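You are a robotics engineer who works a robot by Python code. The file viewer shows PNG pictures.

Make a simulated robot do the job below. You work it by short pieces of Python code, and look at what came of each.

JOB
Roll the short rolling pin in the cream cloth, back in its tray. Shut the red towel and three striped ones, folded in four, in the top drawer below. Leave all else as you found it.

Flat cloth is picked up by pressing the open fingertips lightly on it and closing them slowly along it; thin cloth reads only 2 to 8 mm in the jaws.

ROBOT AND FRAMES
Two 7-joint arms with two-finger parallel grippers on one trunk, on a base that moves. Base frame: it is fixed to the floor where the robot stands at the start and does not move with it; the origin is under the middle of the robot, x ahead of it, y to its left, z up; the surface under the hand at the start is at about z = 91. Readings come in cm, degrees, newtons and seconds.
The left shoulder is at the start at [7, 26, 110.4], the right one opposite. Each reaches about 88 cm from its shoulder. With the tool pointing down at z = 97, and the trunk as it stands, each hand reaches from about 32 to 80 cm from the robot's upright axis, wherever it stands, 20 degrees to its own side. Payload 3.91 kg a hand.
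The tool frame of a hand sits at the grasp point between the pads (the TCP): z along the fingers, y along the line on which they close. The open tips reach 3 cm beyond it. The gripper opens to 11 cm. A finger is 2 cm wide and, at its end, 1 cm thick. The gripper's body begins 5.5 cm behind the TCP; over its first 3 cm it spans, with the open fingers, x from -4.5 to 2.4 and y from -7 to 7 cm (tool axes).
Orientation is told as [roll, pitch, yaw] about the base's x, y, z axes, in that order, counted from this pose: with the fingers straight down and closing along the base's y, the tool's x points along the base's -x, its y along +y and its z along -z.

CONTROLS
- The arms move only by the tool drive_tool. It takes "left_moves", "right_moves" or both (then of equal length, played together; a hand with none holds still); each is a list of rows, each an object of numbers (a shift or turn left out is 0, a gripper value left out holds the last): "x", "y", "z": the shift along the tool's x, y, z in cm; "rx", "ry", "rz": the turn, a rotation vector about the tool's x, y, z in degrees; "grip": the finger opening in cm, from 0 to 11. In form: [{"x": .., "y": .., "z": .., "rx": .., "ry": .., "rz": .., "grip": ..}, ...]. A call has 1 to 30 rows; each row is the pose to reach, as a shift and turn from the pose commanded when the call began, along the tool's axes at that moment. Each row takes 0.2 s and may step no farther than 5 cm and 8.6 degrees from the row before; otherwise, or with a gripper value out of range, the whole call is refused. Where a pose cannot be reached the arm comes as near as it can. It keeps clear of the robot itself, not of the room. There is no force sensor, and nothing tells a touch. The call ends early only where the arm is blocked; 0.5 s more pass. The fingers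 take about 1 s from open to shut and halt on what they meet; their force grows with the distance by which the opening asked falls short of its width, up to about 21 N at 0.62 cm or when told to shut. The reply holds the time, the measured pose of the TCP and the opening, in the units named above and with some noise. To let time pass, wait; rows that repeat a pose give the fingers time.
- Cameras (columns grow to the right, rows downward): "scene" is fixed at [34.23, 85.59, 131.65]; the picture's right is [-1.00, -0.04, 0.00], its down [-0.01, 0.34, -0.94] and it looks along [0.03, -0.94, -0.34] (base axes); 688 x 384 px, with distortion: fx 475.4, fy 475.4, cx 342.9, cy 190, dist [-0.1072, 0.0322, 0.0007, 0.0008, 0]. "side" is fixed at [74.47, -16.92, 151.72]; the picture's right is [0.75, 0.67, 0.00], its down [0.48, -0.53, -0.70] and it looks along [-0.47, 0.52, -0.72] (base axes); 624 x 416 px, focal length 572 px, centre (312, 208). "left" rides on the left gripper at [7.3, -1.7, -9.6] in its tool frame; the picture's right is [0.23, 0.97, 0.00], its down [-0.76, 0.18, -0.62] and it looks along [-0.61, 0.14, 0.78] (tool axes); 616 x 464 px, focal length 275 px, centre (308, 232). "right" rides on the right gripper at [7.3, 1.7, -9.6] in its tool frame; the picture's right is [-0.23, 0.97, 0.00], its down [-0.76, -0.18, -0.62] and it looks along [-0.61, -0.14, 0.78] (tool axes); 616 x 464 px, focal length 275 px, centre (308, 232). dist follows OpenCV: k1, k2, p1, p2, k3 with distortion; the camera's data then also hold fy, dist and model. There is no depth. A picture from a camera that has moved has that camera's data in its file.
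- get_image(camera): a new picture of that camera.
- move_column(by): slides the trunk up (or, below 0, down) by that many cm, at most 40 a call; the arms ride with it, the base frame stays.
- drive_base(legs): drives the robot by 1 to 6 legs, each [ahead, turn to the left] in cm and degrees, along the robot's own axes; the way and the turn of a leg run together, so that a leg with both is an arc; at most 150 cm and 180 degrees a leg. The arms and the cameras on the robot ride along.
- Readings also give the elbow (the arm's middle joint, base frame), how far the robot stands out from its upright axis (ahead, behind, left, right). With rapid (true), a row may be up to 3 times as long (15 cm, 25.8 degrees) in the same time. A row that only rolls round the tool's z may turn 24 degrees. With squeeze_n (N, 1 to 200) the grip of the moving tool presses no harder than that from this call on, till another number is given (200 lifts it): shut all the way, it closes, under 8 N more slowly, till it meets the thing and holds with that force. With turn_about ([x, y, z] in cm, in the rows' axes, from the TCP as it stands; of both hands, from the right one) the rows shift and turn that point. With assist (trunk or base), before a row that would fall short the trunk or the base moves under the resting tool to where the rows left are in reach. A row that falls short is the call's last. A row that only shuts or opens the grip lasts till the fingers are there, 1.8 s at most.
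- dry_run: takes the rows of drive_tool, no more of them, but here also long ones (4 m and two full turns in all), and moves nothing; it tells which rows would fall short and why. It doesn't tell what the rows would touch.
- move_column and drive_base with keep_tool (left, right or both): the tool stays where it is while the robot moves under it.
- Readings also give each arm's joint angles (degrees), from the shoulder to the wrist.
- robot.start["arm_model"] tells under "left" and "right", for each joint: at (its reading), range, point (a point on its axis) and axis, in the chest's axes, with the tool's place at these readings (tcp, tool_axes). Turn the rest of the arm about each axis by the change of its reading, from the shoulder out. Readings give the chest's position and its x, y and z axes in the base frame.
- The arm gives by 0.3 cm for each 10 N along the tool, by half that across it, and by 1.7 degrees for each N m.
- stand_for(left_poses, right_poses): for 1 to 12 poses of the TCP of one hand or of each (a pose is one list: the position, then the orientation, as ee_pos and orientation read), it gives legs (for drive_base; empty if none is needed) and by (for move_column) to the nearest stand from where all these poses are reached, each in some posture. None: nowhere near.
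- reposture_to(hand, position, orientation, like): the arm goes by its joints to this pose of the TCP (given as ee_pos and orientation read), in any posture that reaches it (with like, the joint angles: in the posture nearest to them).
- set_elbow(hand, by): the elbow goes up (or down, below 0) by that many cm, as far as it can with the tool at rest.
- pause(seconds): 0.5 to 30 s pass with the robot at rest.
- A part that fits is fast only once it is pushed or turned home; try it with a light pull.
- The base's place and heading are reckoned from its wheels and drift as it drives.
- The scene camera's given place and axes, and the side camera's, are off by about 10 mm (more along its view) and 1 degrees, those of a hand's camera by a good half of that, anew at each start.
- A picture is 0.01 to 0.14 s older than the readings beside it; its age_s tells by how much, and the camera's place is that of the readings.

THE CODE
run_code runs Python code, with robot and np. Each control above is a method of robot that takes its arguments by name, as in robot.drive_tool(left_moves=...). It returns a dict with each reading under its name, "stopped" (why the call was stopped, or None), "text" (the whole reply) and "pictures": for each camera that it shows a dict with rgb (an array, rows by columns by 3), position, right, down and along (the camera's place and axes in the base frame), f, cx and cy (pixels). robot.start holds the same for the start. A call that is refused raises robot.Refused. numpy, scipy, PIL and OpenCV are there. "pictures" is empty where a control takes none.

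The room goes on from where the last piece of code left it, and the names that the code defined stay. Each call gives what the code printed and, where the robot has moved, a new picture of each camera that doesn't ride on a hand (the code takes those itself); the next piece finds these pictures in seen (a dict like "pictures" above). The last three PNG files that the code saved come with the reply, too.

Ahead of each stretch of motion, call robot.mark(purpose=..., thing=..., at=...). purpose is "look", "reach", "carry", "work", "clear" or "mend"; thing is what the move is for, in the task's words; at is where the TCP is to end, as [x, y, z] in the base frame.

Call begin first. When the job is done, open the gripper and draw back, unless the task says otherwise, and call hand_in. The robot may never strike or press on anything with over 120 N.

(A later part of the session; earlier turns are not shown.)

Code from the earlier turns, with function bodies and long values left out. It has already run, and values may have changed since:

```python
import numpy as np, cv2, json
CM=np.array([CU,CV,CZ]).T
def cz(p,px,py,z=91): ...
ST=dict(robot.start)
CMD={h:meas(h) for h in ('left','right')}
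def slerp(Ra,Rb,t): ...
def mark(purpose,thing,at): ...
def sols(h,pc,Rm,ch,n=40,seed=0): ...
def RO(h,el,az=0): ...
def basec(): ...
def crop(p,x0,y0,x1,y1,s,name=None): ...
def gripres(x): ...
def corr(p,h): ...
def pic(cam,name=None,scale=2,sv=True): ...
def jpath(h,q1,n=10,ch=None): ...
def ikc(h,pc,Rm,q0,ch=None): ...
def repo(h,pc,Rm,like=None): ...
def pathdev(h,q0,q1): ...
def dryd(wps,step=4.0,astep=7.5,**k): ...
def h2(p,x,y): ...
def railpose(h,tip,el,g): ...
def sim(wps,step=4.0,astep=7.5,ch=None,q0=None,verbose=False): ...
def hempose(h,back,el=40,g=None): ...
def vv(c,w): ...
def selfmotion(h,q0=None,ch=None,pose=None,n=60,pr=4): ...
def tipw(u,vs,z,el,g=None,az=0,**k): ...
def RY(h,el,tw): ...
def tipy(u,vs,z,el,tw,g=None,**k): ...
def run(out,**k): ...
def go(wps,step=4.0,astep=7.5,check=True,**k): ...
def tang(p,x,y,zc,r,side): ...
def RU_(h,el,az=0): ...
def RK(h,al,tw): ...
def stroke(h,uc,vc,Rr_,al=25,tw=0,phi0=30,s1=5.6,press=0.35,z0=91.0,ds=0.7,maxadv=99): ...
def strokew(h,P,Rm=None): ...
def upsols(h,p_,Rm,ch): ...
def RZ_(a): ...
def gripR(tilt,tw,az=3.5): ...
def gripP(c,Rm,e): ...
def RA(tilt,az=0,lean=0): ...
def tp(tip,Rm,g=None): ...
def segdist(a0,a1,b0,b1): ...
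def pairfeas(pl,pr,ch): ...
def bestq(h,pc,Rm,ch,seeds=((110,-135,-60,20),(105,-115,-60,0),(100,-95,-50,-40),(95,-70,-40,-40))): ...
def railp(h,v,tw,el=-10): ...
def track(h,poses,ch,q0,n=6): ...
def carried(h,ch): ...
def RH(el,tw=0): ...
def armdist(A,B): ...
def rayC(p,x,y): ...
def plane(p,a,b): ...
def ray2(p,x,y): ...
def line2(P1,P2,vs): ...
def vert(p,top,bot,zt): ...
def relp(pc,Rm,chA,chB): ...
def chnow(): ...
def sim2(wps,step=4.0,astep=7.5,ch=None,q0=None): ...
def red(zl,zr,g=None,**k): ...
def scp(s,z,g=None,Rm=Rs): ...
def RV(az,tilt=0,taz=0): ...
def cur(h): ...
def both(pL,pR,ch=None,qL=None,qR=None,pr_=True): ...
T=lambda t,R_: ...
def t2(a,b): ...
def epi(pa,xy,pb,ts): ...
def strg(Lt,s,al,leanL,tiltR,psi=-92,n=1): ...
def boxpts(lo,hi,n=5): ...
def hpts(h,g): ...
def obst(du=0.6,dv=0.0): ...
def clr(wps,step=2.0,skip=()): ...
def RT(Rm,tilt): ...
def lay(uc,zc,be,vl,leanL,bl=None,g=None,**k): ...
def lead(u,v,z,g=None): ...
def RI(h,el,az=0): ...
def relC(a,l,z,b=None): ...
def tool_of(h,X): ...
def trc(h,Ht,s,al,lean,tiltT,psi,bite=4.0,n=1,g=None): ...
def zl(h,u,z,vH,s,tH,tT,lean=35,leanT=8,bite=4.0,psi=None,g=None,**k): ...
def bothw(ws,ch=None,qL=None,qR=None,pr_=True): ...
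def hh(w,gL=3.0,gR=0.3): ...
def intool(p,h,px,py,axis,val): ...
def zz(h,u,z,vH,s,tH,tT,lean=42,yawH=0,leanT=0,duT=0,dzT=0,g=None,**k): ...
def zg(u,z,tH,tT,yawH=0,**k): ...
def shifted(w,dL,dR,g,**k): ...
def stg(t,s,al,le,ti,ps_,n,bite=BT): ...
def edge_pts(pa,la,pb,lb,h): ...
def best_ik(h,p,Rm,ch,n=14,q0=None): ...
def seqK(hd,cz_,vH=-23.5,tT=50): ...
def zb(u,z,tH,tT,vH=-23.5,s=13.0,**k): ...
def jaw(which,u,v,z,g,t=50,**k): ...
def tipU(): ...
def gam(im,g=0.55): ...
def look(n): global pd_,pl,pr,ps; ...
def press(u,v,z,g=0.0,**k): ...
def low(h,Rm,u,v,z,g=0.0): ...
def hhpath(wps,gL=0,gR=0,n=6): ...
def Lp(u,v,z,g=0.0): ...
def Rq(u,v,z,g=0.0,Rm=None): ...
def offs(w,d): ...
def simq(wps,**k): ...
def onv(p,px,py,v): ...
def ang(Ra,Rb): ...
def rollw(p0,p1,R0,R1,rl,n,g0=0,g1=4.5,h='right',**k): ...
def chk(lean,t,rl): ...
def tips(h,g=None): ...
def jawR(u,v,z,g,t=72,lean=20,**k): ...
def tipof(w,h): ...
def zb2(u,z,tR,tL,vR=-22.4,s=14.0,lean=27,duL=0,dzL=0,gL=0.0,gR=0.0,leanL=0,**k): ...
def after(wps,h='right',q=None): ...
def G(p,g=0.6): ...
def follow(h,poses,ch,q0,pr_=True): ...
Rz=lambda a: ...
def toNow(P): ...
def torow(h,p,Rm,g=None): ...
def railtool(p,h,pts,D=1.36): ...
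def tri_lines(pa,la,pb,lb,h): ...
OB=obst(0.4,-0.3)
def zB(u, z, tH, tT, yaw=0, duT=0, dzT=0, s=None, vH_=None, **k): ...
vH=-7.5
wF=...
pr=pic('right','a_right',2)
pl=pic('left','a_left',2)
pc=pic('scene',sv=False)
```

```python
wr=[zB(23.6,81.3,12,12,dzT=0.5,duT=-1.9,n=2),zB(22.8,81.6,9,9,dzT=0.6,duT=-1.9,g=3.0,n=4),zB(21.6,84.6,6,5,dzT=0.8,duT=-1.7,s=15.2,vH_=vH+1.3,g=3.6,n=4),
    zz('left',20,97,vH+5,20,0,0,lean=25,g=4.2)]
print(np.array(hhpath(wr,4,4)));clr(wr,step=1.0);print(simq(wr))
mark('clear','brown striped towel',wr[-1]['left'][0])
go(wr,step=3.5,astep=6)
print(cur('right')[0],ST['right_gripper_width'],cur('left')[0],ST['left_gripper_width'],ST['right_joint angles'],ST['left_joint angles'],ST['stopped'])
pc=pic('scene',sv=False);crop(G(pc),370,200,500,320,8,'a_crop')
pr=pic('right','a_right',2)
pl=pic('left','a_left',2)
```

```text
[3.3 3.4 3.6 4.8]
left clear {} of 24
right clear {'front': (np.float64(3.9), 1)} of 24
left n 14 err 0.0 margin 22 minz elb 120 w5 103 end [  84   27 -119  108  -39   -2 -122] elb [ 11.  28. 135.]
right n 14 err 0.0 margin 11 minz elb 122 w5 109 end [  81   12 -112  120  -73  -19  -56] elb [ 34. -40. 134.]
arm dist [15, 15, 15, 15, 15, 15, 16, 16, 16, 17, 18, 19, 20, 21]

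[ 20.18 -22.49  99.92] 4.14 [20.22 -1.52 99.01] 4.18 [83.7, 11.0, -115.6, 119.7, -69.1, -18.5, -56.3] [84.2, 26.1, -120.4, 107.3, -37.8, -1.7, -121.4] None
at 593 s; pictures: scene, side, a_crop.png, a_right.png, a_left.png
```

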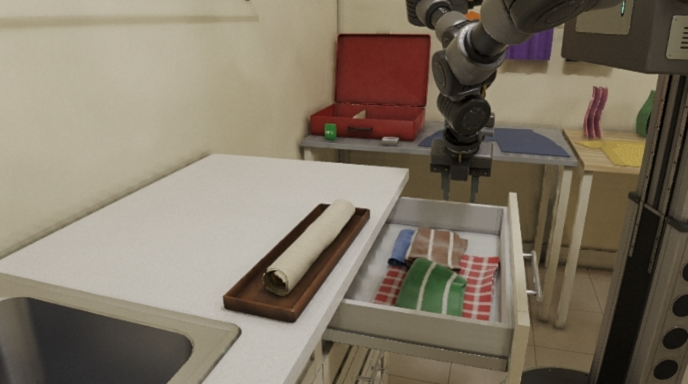

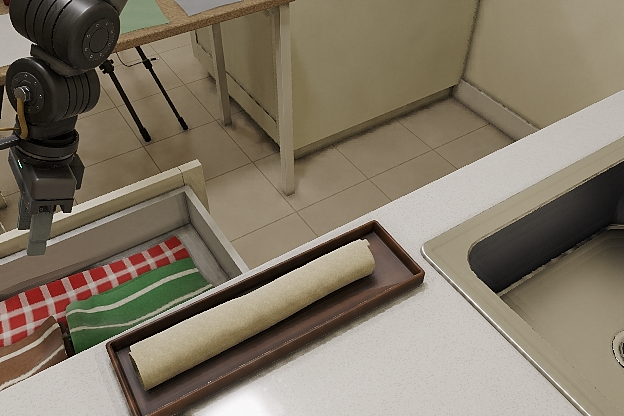

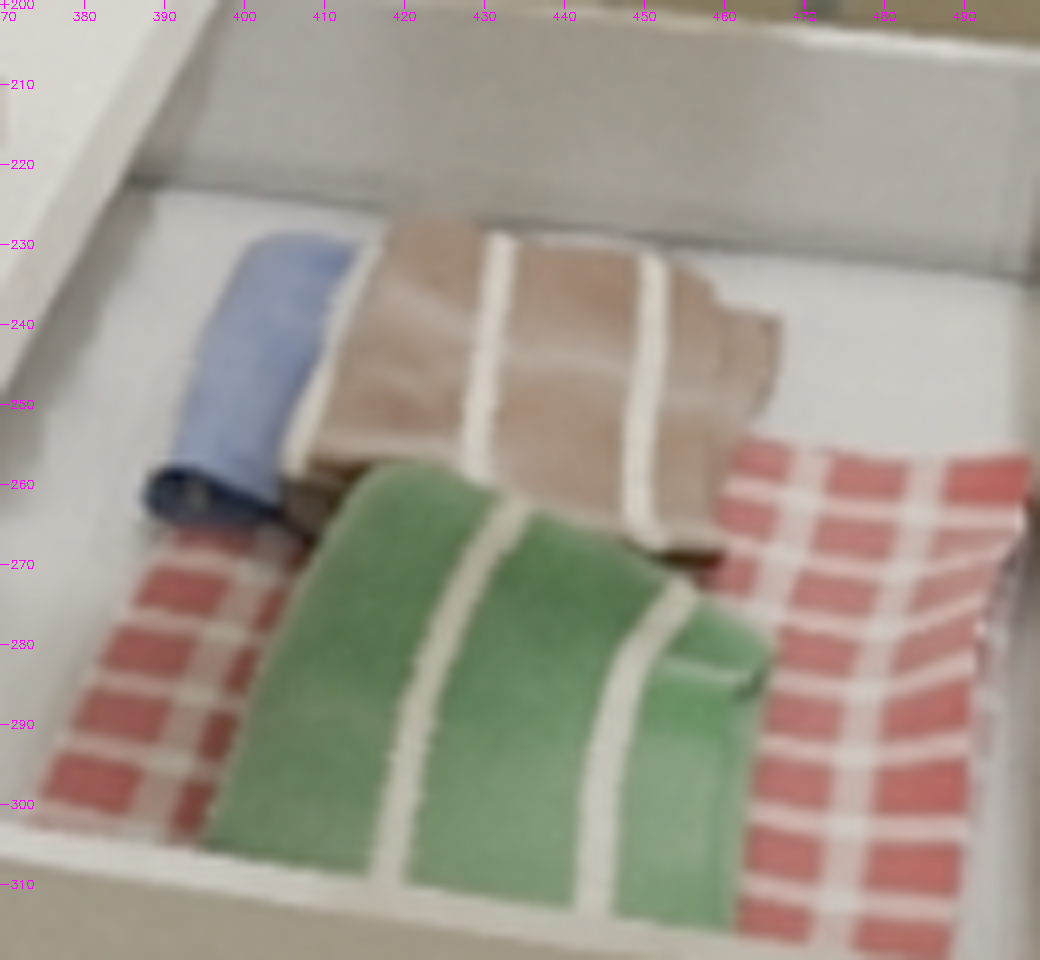

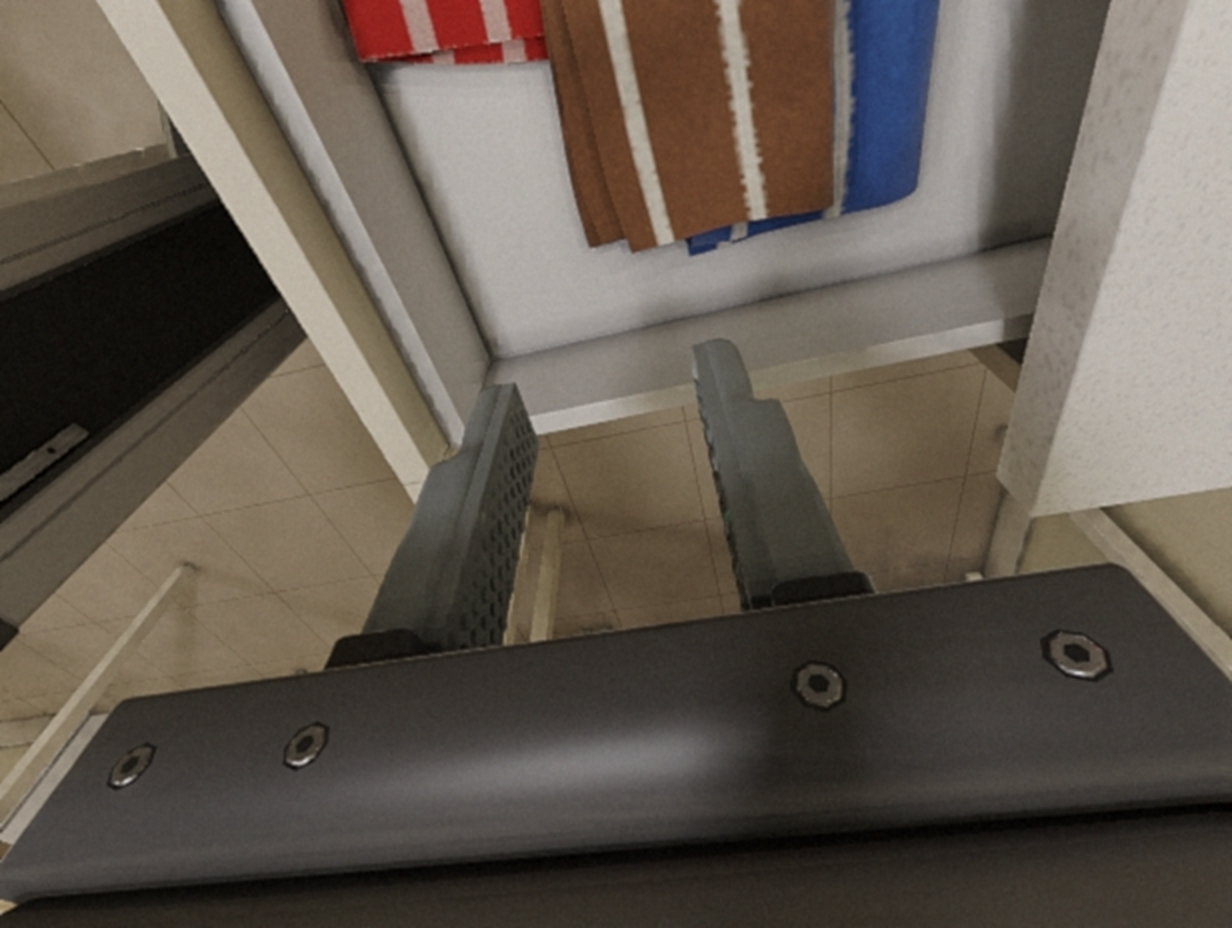

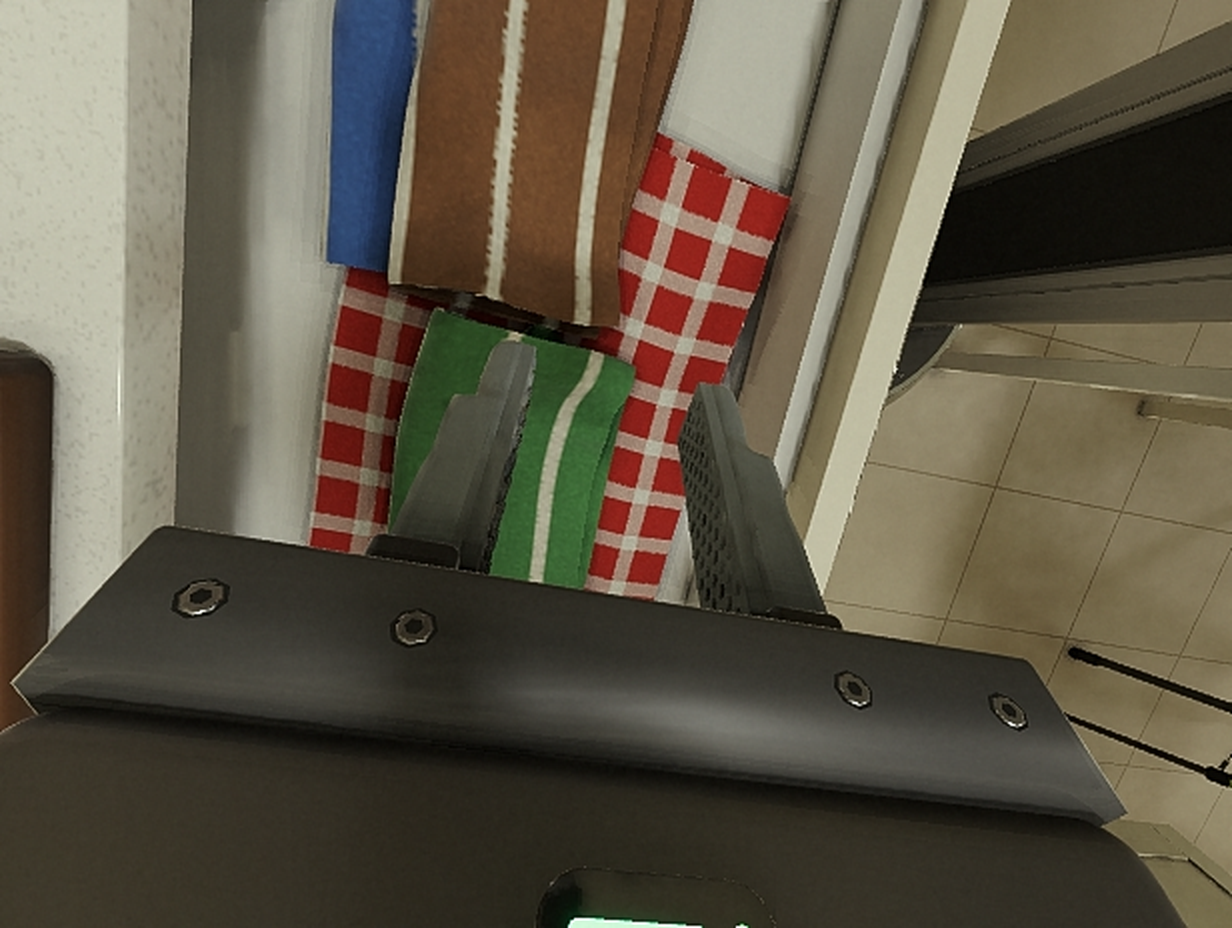

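```python
print(RH(-32,-8).T@CM, RI('left',-32).T@CM)
qL=np.array(ST['left_joint angles'],float)
hb=np.array([3.4,-4.3,80.55])
for nm,Rf_ in [('in',lambda el:RI('left',el)),('out',lambda el:RO('left',el))]:
  for el0,el1 in [(-60,-33),(-45,-33),(-33,-33)]:
    print(nm,el0,el1,np.round(Rf_(el0)[:,0]@CM,1))
    for u_,el in [(3.4,el0),(20,(el0+el1)/2),(36.3,el1)]:
        Rm=Rf_(el);d_=Rm[:,2]@CM
        S=sols('left',tp(np.array([u_,-4.3,80.55])+1.4*d_,Rm)[0],Rm,chnow(),n=20)
        print('   ',u_,[(np.round(s[0]).astype(int).tolist(),round(s[2])) for s in S[:2]])
```

```text
[[ 0.12  0.99 -0.07]
 [ 0.53  0.    0.85]
 [ 0.84 -0.14 -0.52]] [[-0.   -1.   -0.  ]
 [-0.53  0.   -0.85]
 [ 0.85 -0.   -0.53]]
in -60 -33 [-0. -1. -0.]
    3.4 [([-3, 29, -81, 110, 50, -56, 107], 34), ([-31, 8, -33, 111, 25, -48, 79], 31)]
    20 [([11, 21, -76, 93, 33, -47, 123], 44), ([-9, 7, -39, 94, 20, -39, 93], 30)]
    36.3 [([23, 7, -71, 61, 25, -26, 131], 30), ([11, -2, -39, 63, 15, -18, 102], 21)]
in -45 -33 [-0. -1. -0.]
    3.4 [([-29, 18, -44, 106, 30, -26, 91], 37), ([-9, 28, -79, 104, 54, -33, 105], 30)]
    20 [([7, 20, -75, 89, 39, -36, 118], 43), ([-13, 5, -35, 91, 18, -27, 91], 28)]
    36.3 [([23, 7, -71, 61, 25, -26, 131], 30), ([11, -2, -39, 63, 15, -18, 102], 21)]
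in -33 -33 [-0. -1. -0.]
    3.4 [([-31, 17, -43, 99, 28, -7, 94], 35), ([-12, 27, -78, 96, 56, -15, 108], 28)]
    20 [([5, 19, -74, 86, 43, -27, 116], 41), ([-14, 5, -34, 88, 17, -17, 91], 28)]
    36.3 [([23, 7, -71, 61, 25, -26, 131], 30), ([11, -2, -39, 63, 15, -18, 102], 21)]
out -60 -33 [-0.  1. -0.]
    3.4 [([-17, 23, -59, 110, 40, -52, -85], 44), ([-22, 19, -49, 110, 35, -51, -90], 42)]
    20 [([2, 17, -60, 93, 29, -43, -69], 40), ([0, 16, -57, 93, 27, -43, -72], 39)]
    36.3 [([43, 9, -115, 61, 29, -41, -8], 32), ([18, 5, -61, 62, 23, -23, -58], 28)]
out -45 -33 [-0.  1. -0.]
    3.4 [([-21, 24, -60, 105, 41, -29, -82], 43), ([-25, 21, -52, 105, 36, -28, -85], 41)]
    20 [([0, 17, -61, 90, 33, -32, -71], 40), ([-8, 10, -45, 91, 24, -29, -82], 33)]
    36.3 [([43, 9, -115, 61, 29, -41, -8], 32), ([18, 5, -61, 62, 23, -23, -58], 28)]
out -33 -33 [-0.  1. -0.]
    3.4 [([-22, 23, -60, 97, 43, -10, -79], 41), ([-27, 21, -52, 98, 36, -8, -82], 39)]
    20 [([-2, 16, -61, 87, 35, -23, -71], 39), ([-9, 10, -45, 88, 25, -19, -81], 33)]
    36.3 [([43, 9, -115, 61, 29, -41, -8], 32), ([18, 5, -61, 62, 23, -23, -58], 28)]
at 593 s; pictures: none, as the robot has not moved
```

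```python
Rh=RO('left',-33);dh=Rh[:,2]@CM
P0=cur('left')
pts=[np.array([15.5,-0.5,100.5]),np.array([10,0,100.8]),np.array([4.5,-1,99]),np.array([-0.3,-2.5,95]),np.array([-3,-3.8,90]),tp(hb-4.5*dh,Rh)[0]]
def mk(rl):
    rw=rollw(P0[0],pts[-1],P0[1],Rh,rl,6,4.2,4.5,h='left')
    return [{'left':(p_,w_['left'][1],4.5)} for p_,w_ in zip(pts,rw)]
push=[{'left':tp(hb+1.4*dh,Rh,4.5)},{'left':tp(hb+np.array([33,0,0])+1.4*dh,Rh,0.0)}]
for rl in (180,-180):
    w=mk(rl)
    print(rl,np.array(hhpath(w+push,4.5,4.2)));clr(w);print(simq(w+push).split('\n')[0]);
    follow('left',[P0]+[w_['left'] for w_ in w+push],chnow(),qL)
```

```text
180 [ 5.   8.8 11.7 15.5 21.4 22.4 21.3 11.8]
left clear {} of 30
left n 41 err 66.1 margin 0 minz elb 104 w5 81 end [ 102  -23 -147   88    2  -27 -172] elb [ 19.  -2. 145.]
     [ 15.5  -0.5 100.5] [  87   31 -125  123  -34  -22 -149] err 0.0 mg 20
     [ 10.    0.  100.8] [  61   41  -95  137  -62  -46 -172] err 2.1 mg 0
     [ 4.5 -1.  99. ] [  64   22 -122  144  -84  -79 -161] err 5.6 mg 0
     [-0.3 -2.5 95. ] [  63    6 -147  138  -42 -104 -172] err 14.6 mg 0
     [-3.  -3.8 90. ] [  15   25 -101  119  -84 -115 -172] err 28.5 mg 0
     [-2.9 -4.3 84.6] [ -15  -22 -147    2  -84 -115 -127] err 50.3 mg 0
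     [ 2.1 -4.3 81.4] [  -1  -14 -147    2  -84 -115 -143] err 32.0 mg 0
     [35.1 -4.3 81.4] [ 103  -23 -147   88    3  -26 -172] err 53.7 mg 0
-180 [ 5.6  7.5 12.  16.5 19.4 22.  21.3 11.8]
left clear {} of 24
left n 35 err 0.0 margin 0 minz elb 105 w5 94 end [   5  -23    7   63   -5  -15 -121] elb [ -8.  -8. 106.]
     [ 15.5  -0.5 100.5] [  83   33 -119  123  -39  -22  -90] err 0.0 mg 20
     [ 10.    0.  100.8] [  78   36 -122  137  -38  -47  -61] err 0.0 mg 7
     [ 4.5 -1.  99. ] [  44   47 -102  142  -22  -72  -71] err 0.0 mg 1
     [-0.3 -2.5 95. ] [ -44   11  -16  137   -8  -54 -141] err 0.0 mg 1
     [-3.  -3.8 90. ] [ -52    5  -15  124   -1  -26 -126] err 0.0 mg 8
     [-2.9 -4.3 84.6] [ -49    0  -12  107   -3   -3 -102] err 0.0 mg 14
     [ 2.1 -4.3 81.4] [ -40   -2  -12   99   -3   -4 -102] err 0.0 mg 19
     [35.1 -4.3 81.4] [   6  -14  -11   63    3  -14 -104] err 0.0 mg 8
at 593 s; pictures: none, as the robot has not moved
```

```python
def pushp(u,z,t,v=-4.3,g=0.0,**k):
    """camera-side edge of the left fingertips at (u,v,z); fingers tipped t toward the counter"""
    Rm=RV(0,t,0);x_=Rm[:,0]@CM
    return dict(left=tp(np.array([u,v,z])-1.0*x_,Rm,g),**k)
print(RV(0,60,0).T@CM)
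wP0=[{'left':(np.array([12.5,-2.5,97.5]),slerp(P0[1],RV(0,10,0),0.55),1.5)},pushp(6.0,90.6,10,g=0.0),pushp(6.0,84.5,14)]
wP1=[pushp(7.2,84.4,15),pushp(18,83.8,38),pushp(29,83.0,58),pushp(36,82.7,63)]
wP2=[pushp(40.3,82.7,63)]
A_=wP0+wP1+wP2
print(np.array(hhpath(A_,0,4.2)));clr(wP0,step=1.0)
follow('left',[P0]+[w_['left'] for w_ in A_],chnow(),qL)
OB0=OB;OB={k:OB0[k] for k in ('counter','tray')};clr(A_,step=1.0);OB=OB0
print(simq(A_));print(dryd(A_,step=4.5,astep=8))
print('panel',cz(pl,503,5,87.7),cz(pl,405,284,87.7),cz(pr,48,0,87.7),cz(pr,208,252,87.7),'lip',cz(pl,63,20,91),cz(pl,60,240,91),cz(pr,592,5,91),cz(pr,515,257,91))
```

```text
[[ 0.5   0.    0.87]
 [ 0.   -1.    0.  ]
 [ 0.87  0.   -0.5 ]]
[ 4.8  6.1 11.  12.7 10.9 10.8 11.4 11.8]
left clear {'panel': (np.float64(1.1), 23), 'front': (np.float64(2.9), 23)} of 25
     [12.5 -2.5 97.5] [  79   24 -121  126  -47  -36  -59] err 0.0 mg 18
     [ 4.5 -4.3 93.4] [  73    1 -133  129  -70  -49   22] err 0.0 mg 14
     [ 4.3 -4.3 87.2] [  64    6 -135  119  -60  -59    5] err 0.0 mg 11
     [ 5.5 -4.3 87. ] [  65    6 -135  118  -57  -58    2] err 0.0 mg 12
     [15.4 -4.3 85.5] [  66    7 -147  107   -2  -73  -43] err 0.5 mg 0
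     [25.9 -4.3 83.7] [  53    7 -147   81   49  -63  -90] err 0.3 mg 0
     [32.9 -4.3 83.2] [  51    5 -141   65   40  -54  -83] err 0.0 mg 1
     [37.2 -4.3 83.2] [  51    3 -135   57   31  -47  -79] err 0.0 mg 8
left clear {'counter': (np.float64(2.4), 60), 'tray': (np.float64(3.6), 60)} of 61
left n 27 err 0.7 margin 0 minz elb 115 w5 94 end [  51    3 -135   57   31  -48  -79] elb [  9.  11. 115.]
right n 27 err 0.0 margin 15 minz elb 135 w5 126 end [  84   11 -116  120  -69  -18  -56] elb [ 34. -39. 135.]
arm dist [21, 21, 21, 21, 21, 21, 22, 22, 22, 23, 23, 22, 22, 22, 23, 23, 23, 23, 23, 22, 21, 21, 21, 21, 20, 20, 20]

(25, 'every row is in reach')
panel [  7.64 -19.35  87.7 ] [ 8.33  4.34 87.7 ] [  7.07 -11.57  87.7 ] [  7.34 -32.22  87.7 ] lip [36.   -9.36 91.  ] [35.93  4.29 91.  ] [ 35.63 -18.4   91.  ] [ 35.94 -36.17  91.  ]
at 593 s; pictures: scene, side
```

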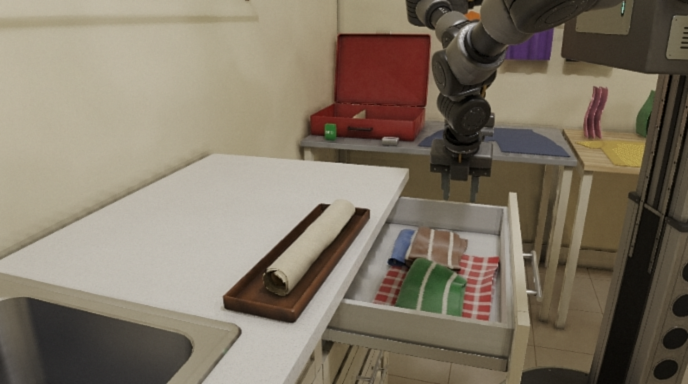

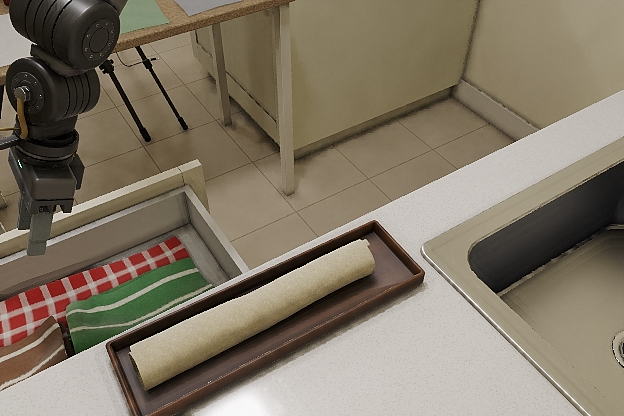

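```python
mark('reach','top drawer',wP0[-1]['left'][0])
go(wP0,step=3.0,astep=7.5)
mark('work','top drawer',wP2[-1]['left'][0])
wP1=[pushp(8.0,84.4,17,n=3),pushp(18,83.8,38,step=1.7),pushp(29,83.0,58,step=1.7),pushp(34.5,82.7,63,step=1.5),pushp(36.2,82.7,63,n=2)]
go(wP1,astep=5)
print(cur('left')[0],wP1[-1]['left'][0],ST['left_joint angles'],ST['stopped'])
pl=pic('left','a_left',2);pr=pic('right','a_right',2)
pc=pic('scene',sv=False);crop(G(pc),300,170,470,384,5,'a_crop')
```

```text
[33.19 -4.33 83.1 ] [33.07 -4.3  83.17] [42.9, 9.0, -122.6, 64.4, 42.2, -44.5, -101.8] None
at 602 s; pictures: scene, side, a_left.png, a_right.png, a_crop.png
```

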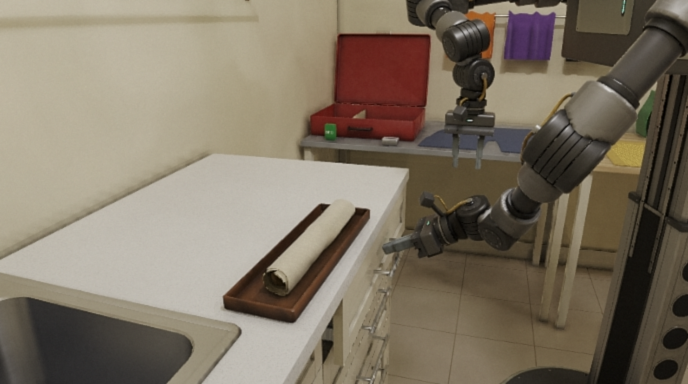

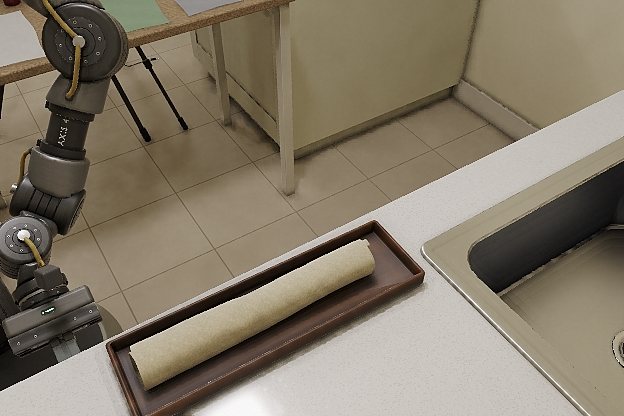

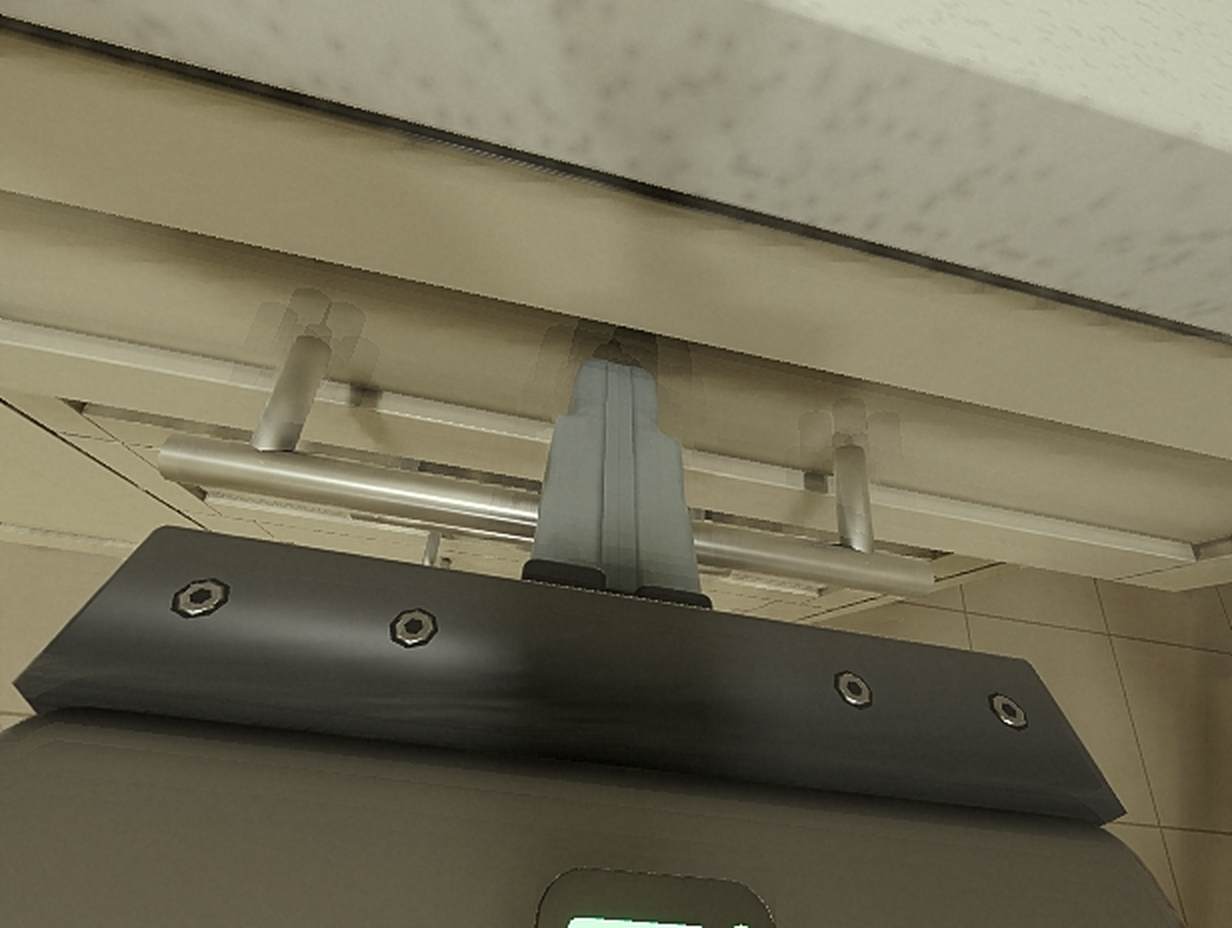

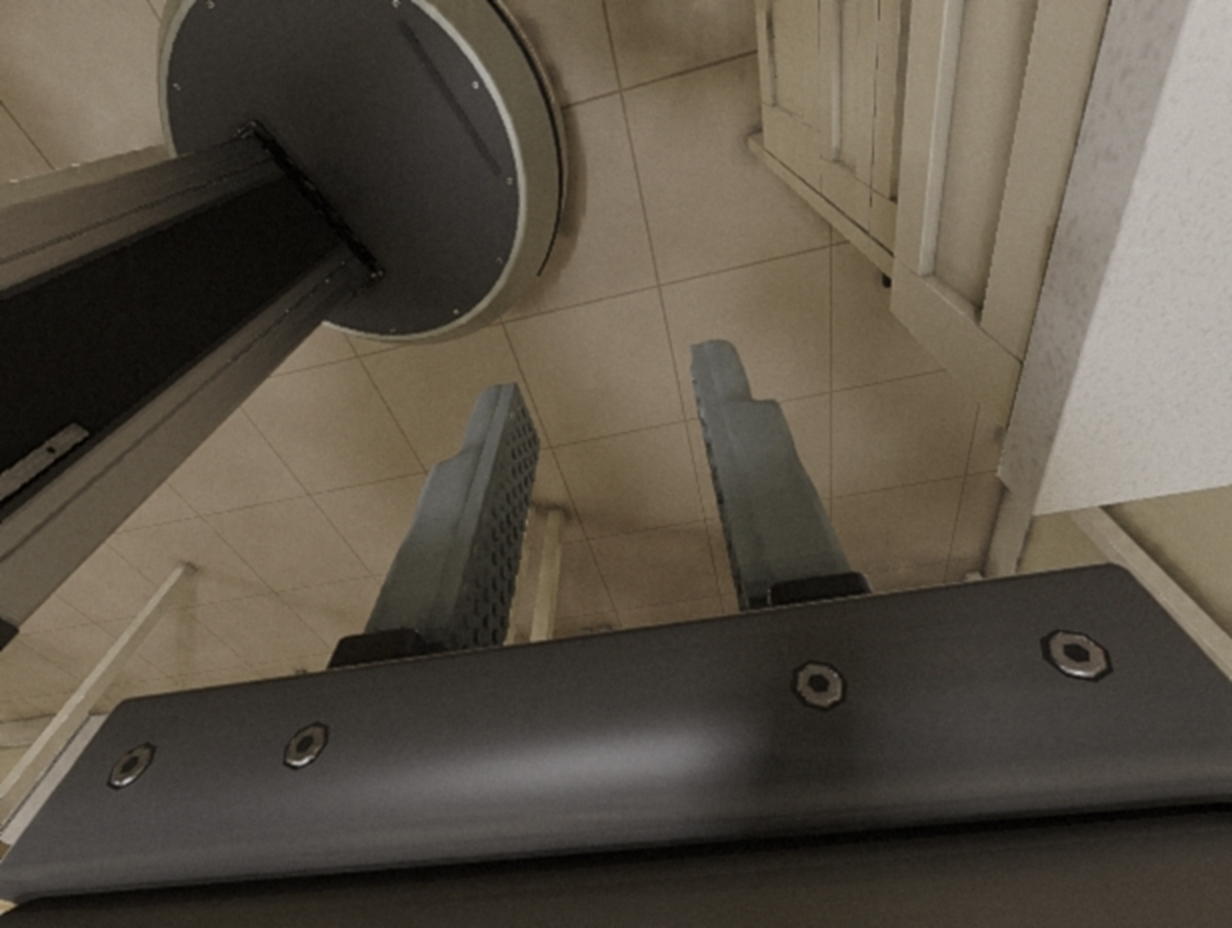

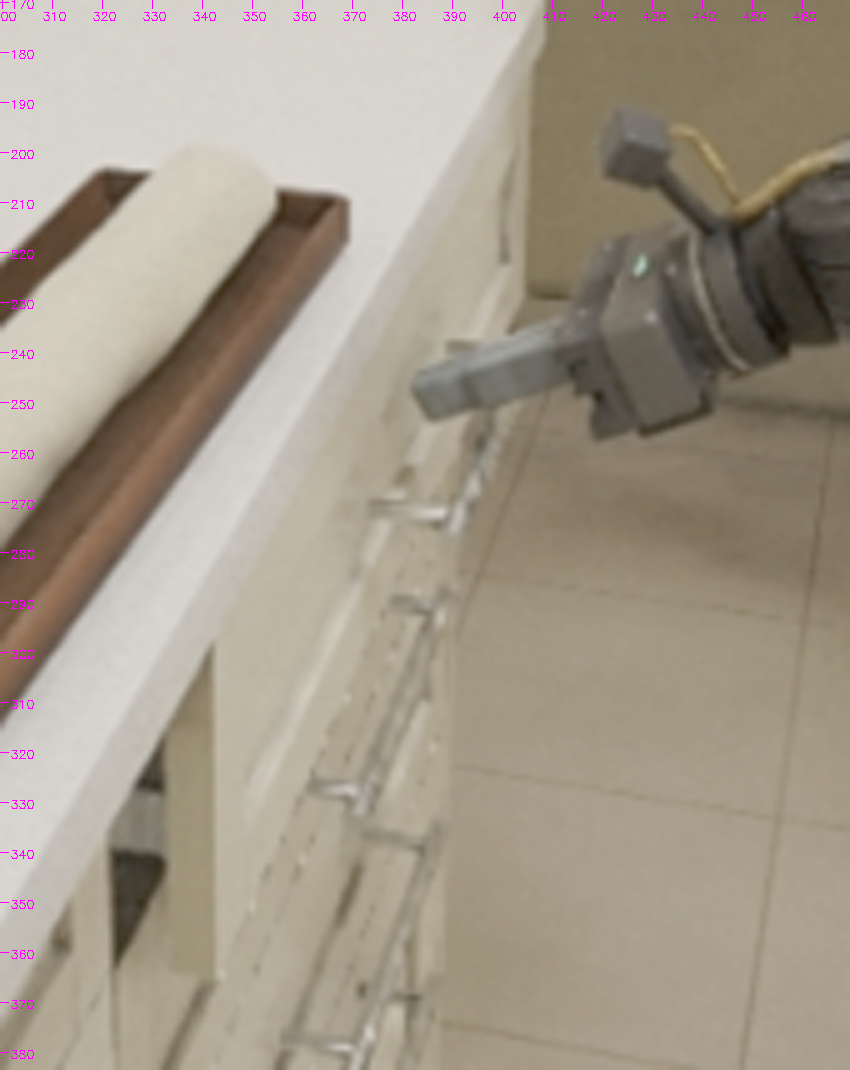

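```python
print('handle',cz(pl,90,231,80.55),cz(pl,200,250,80.55),cz(pl,400,281,80.55),cz(pl,460,290,80.55))
print('panel top edge',cz(pl,0,14,87.7),cz(pl,300,93,87.7),cz(pl,600,168,87.7))
print('counter lower edge',cz(pl,0,8,88),cz(pl,300,87,88),cz(pl,600,164,88),'lip',cz(pl,500,37,91))
print('post feet',cz(pl,157,170,80.55),cz(pl,425,223,80.55))
print('scene',onv(pc,342.7,330,26),onv(pc,332.5,330,26),onv(pc,321.5,345,26.5))
crop(pl,240,130,380,240,8,'a_left')
```

```text
handle [32.33  5.49 80.55] [32.32  0.5  80.55] [ 32.51 -10.17  80.55] [ 32.59 -13.87  80.55]
panel top edge [36.01  6.06 87.7 ] [36.01 -2.76 87.7 ] [ 36.23 -15.    87.7 ]
counter lower edge [35.87  5.77 88.  ] [35.91 -2.72 88.  ] [ 36.06 -14.51  88.  ] lip [35.56 -7.14 91.  ]
post feet [36.31  3.8  80.55] [ 36.49 -11.97  80.55]
scene [31.02 26.   81.08] [32.89 26.   80.67] [34.82 26.5  77.35]
at 602 s; pictures: a_left.png
```

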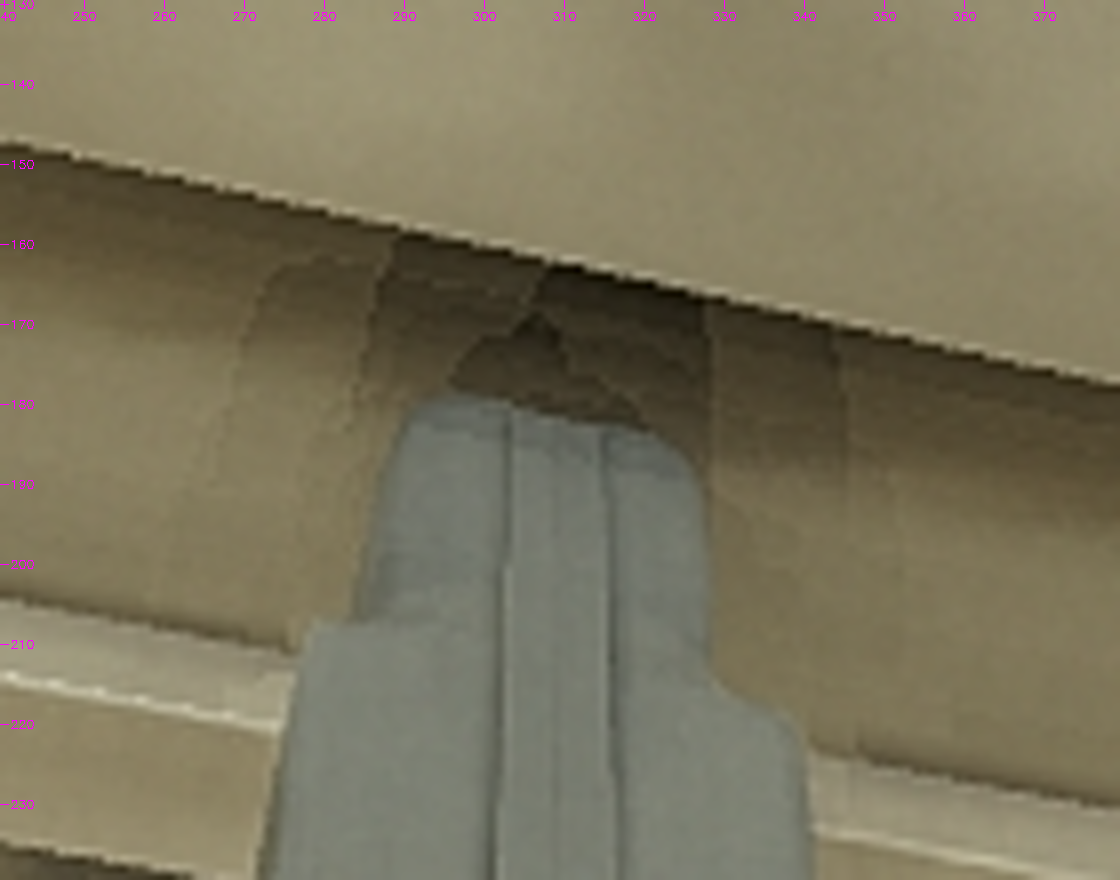

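```python
wP2=[pushp(39.2,82.7,63,n=4),pushp(40.25,82.7,63,n=4)]
mark('work','top drawer',wP2[-1]['left'][0])
go(wP2)
print(cur('left')[0],wP2[-1]['left'][0],ST['stopped'])
pl=pic('left','a_left',2);pr=pic('right','a_right',2)
pc=pic('scene',sv=False);crop(G(pc),290,220,420,384,7,'a_crop')
```

```text
[36.92 -4.37 83.12] [37.12 -4.3  83.17] None
at 604 s; pictures: scene, side, a_left.png, a_right.png, a_crop.png
```

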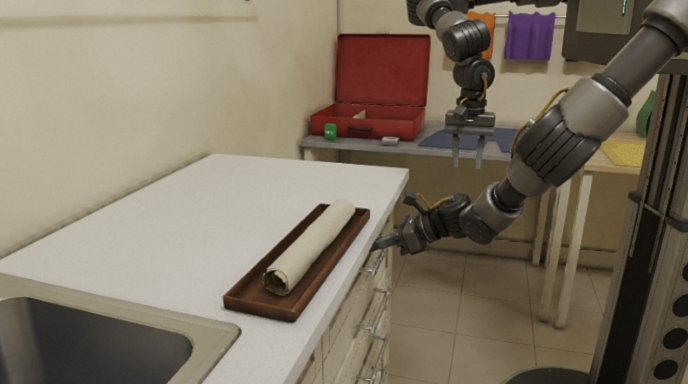

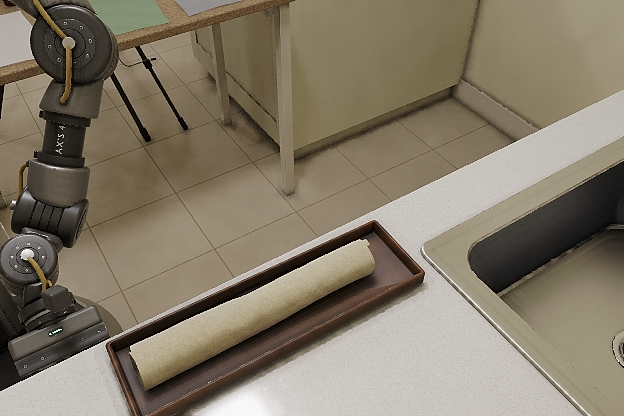

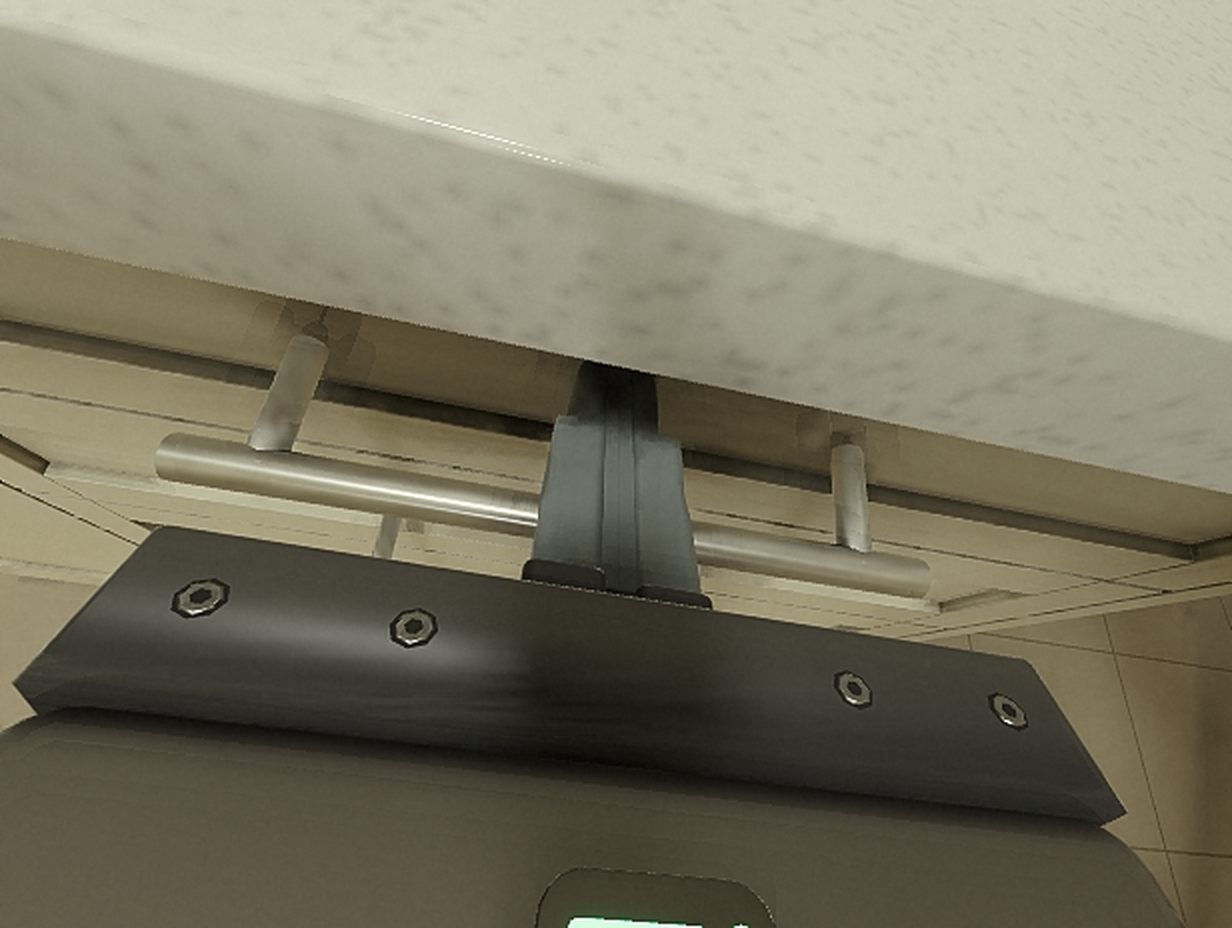

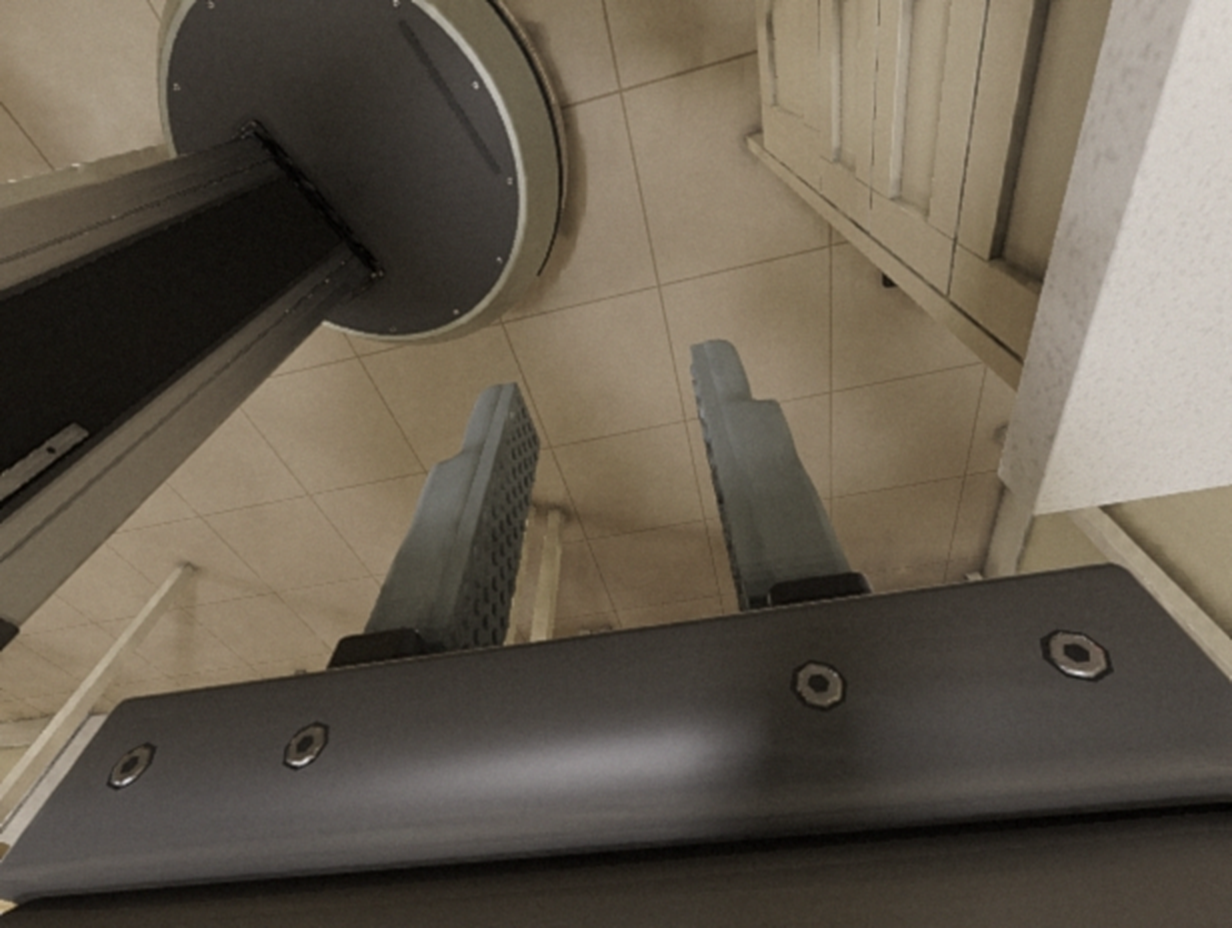

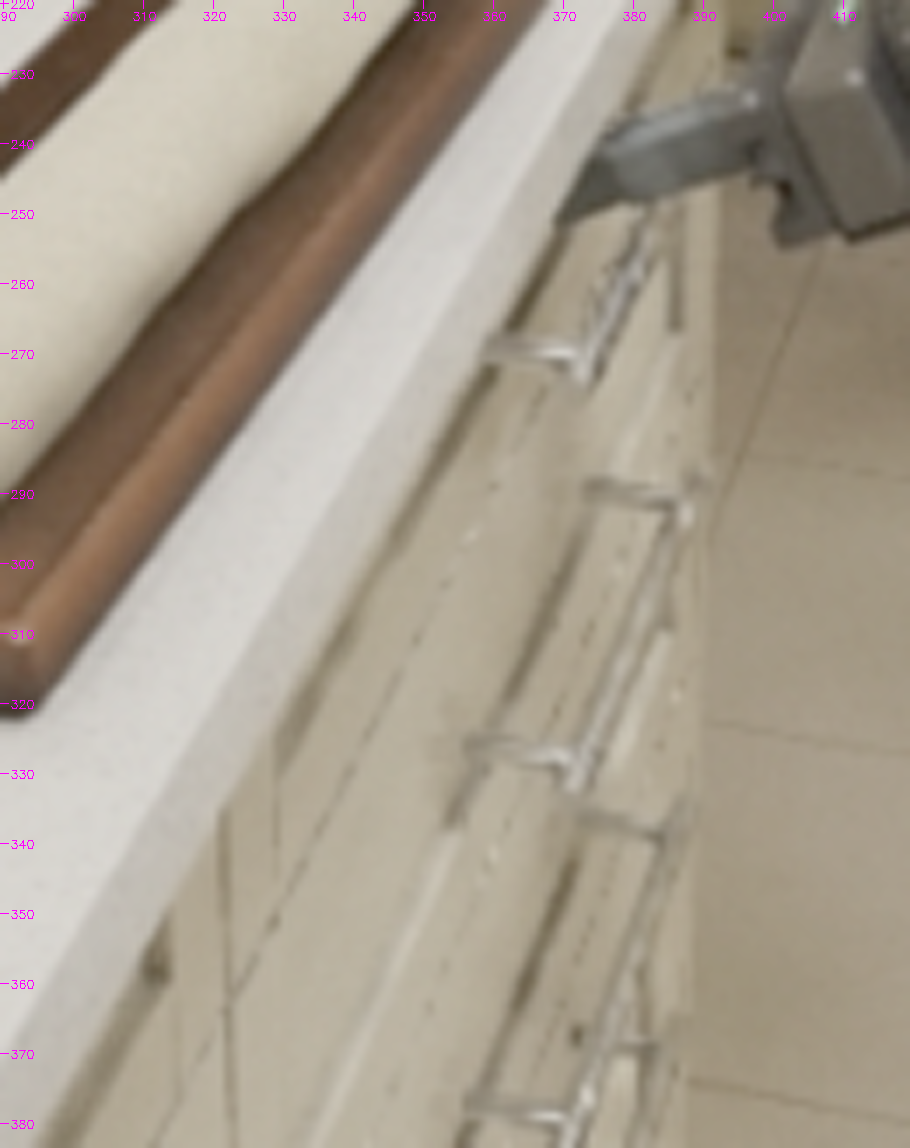

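```python
print(cur('left')[0],CMD['left'][0] if 'left' in CMD else None)
wX=[pushp(35.0,84.6,63,n=2),pushp(23.0,89.0,56,g=4.2)]
OB0=OB;OB={k:OB0[k] for k in ('counter','tray')};clr(wX,step=1.0);OB=OB0
print(np.array(hhpath(wX,4.2,4.2)),dryd(wX,step=3.5))
mark('clear','top drawer',wX[-1]['left'][0])
go(wX,step=3.5)
print(cur('left')[0],ST['left_gripper_width'],cur('right')[0],ST['right_gripper_width'],ST['stopped'])
pl=pic('left','a_left',2);pr=pic('right','a_right',2)
pc=pic('scene',sv=False);crop(G(pc),210,180,420,384,5,'a_crop')
```

```text
[36.92 -4.37 83.12] [ 34.65 -14.    83.17]
left clear {'counter': (np.float64(2.8), 0)} of 19
[11.2  9.1] (6, 'every row is in reach')
[20.13 -4.35 89.8 ] 4.22 [ 20.11 -22.53  99.95] 4.14 None
at 605 s; pictures: scene, side, a_left.png, a_right.png, a_crop.png
```

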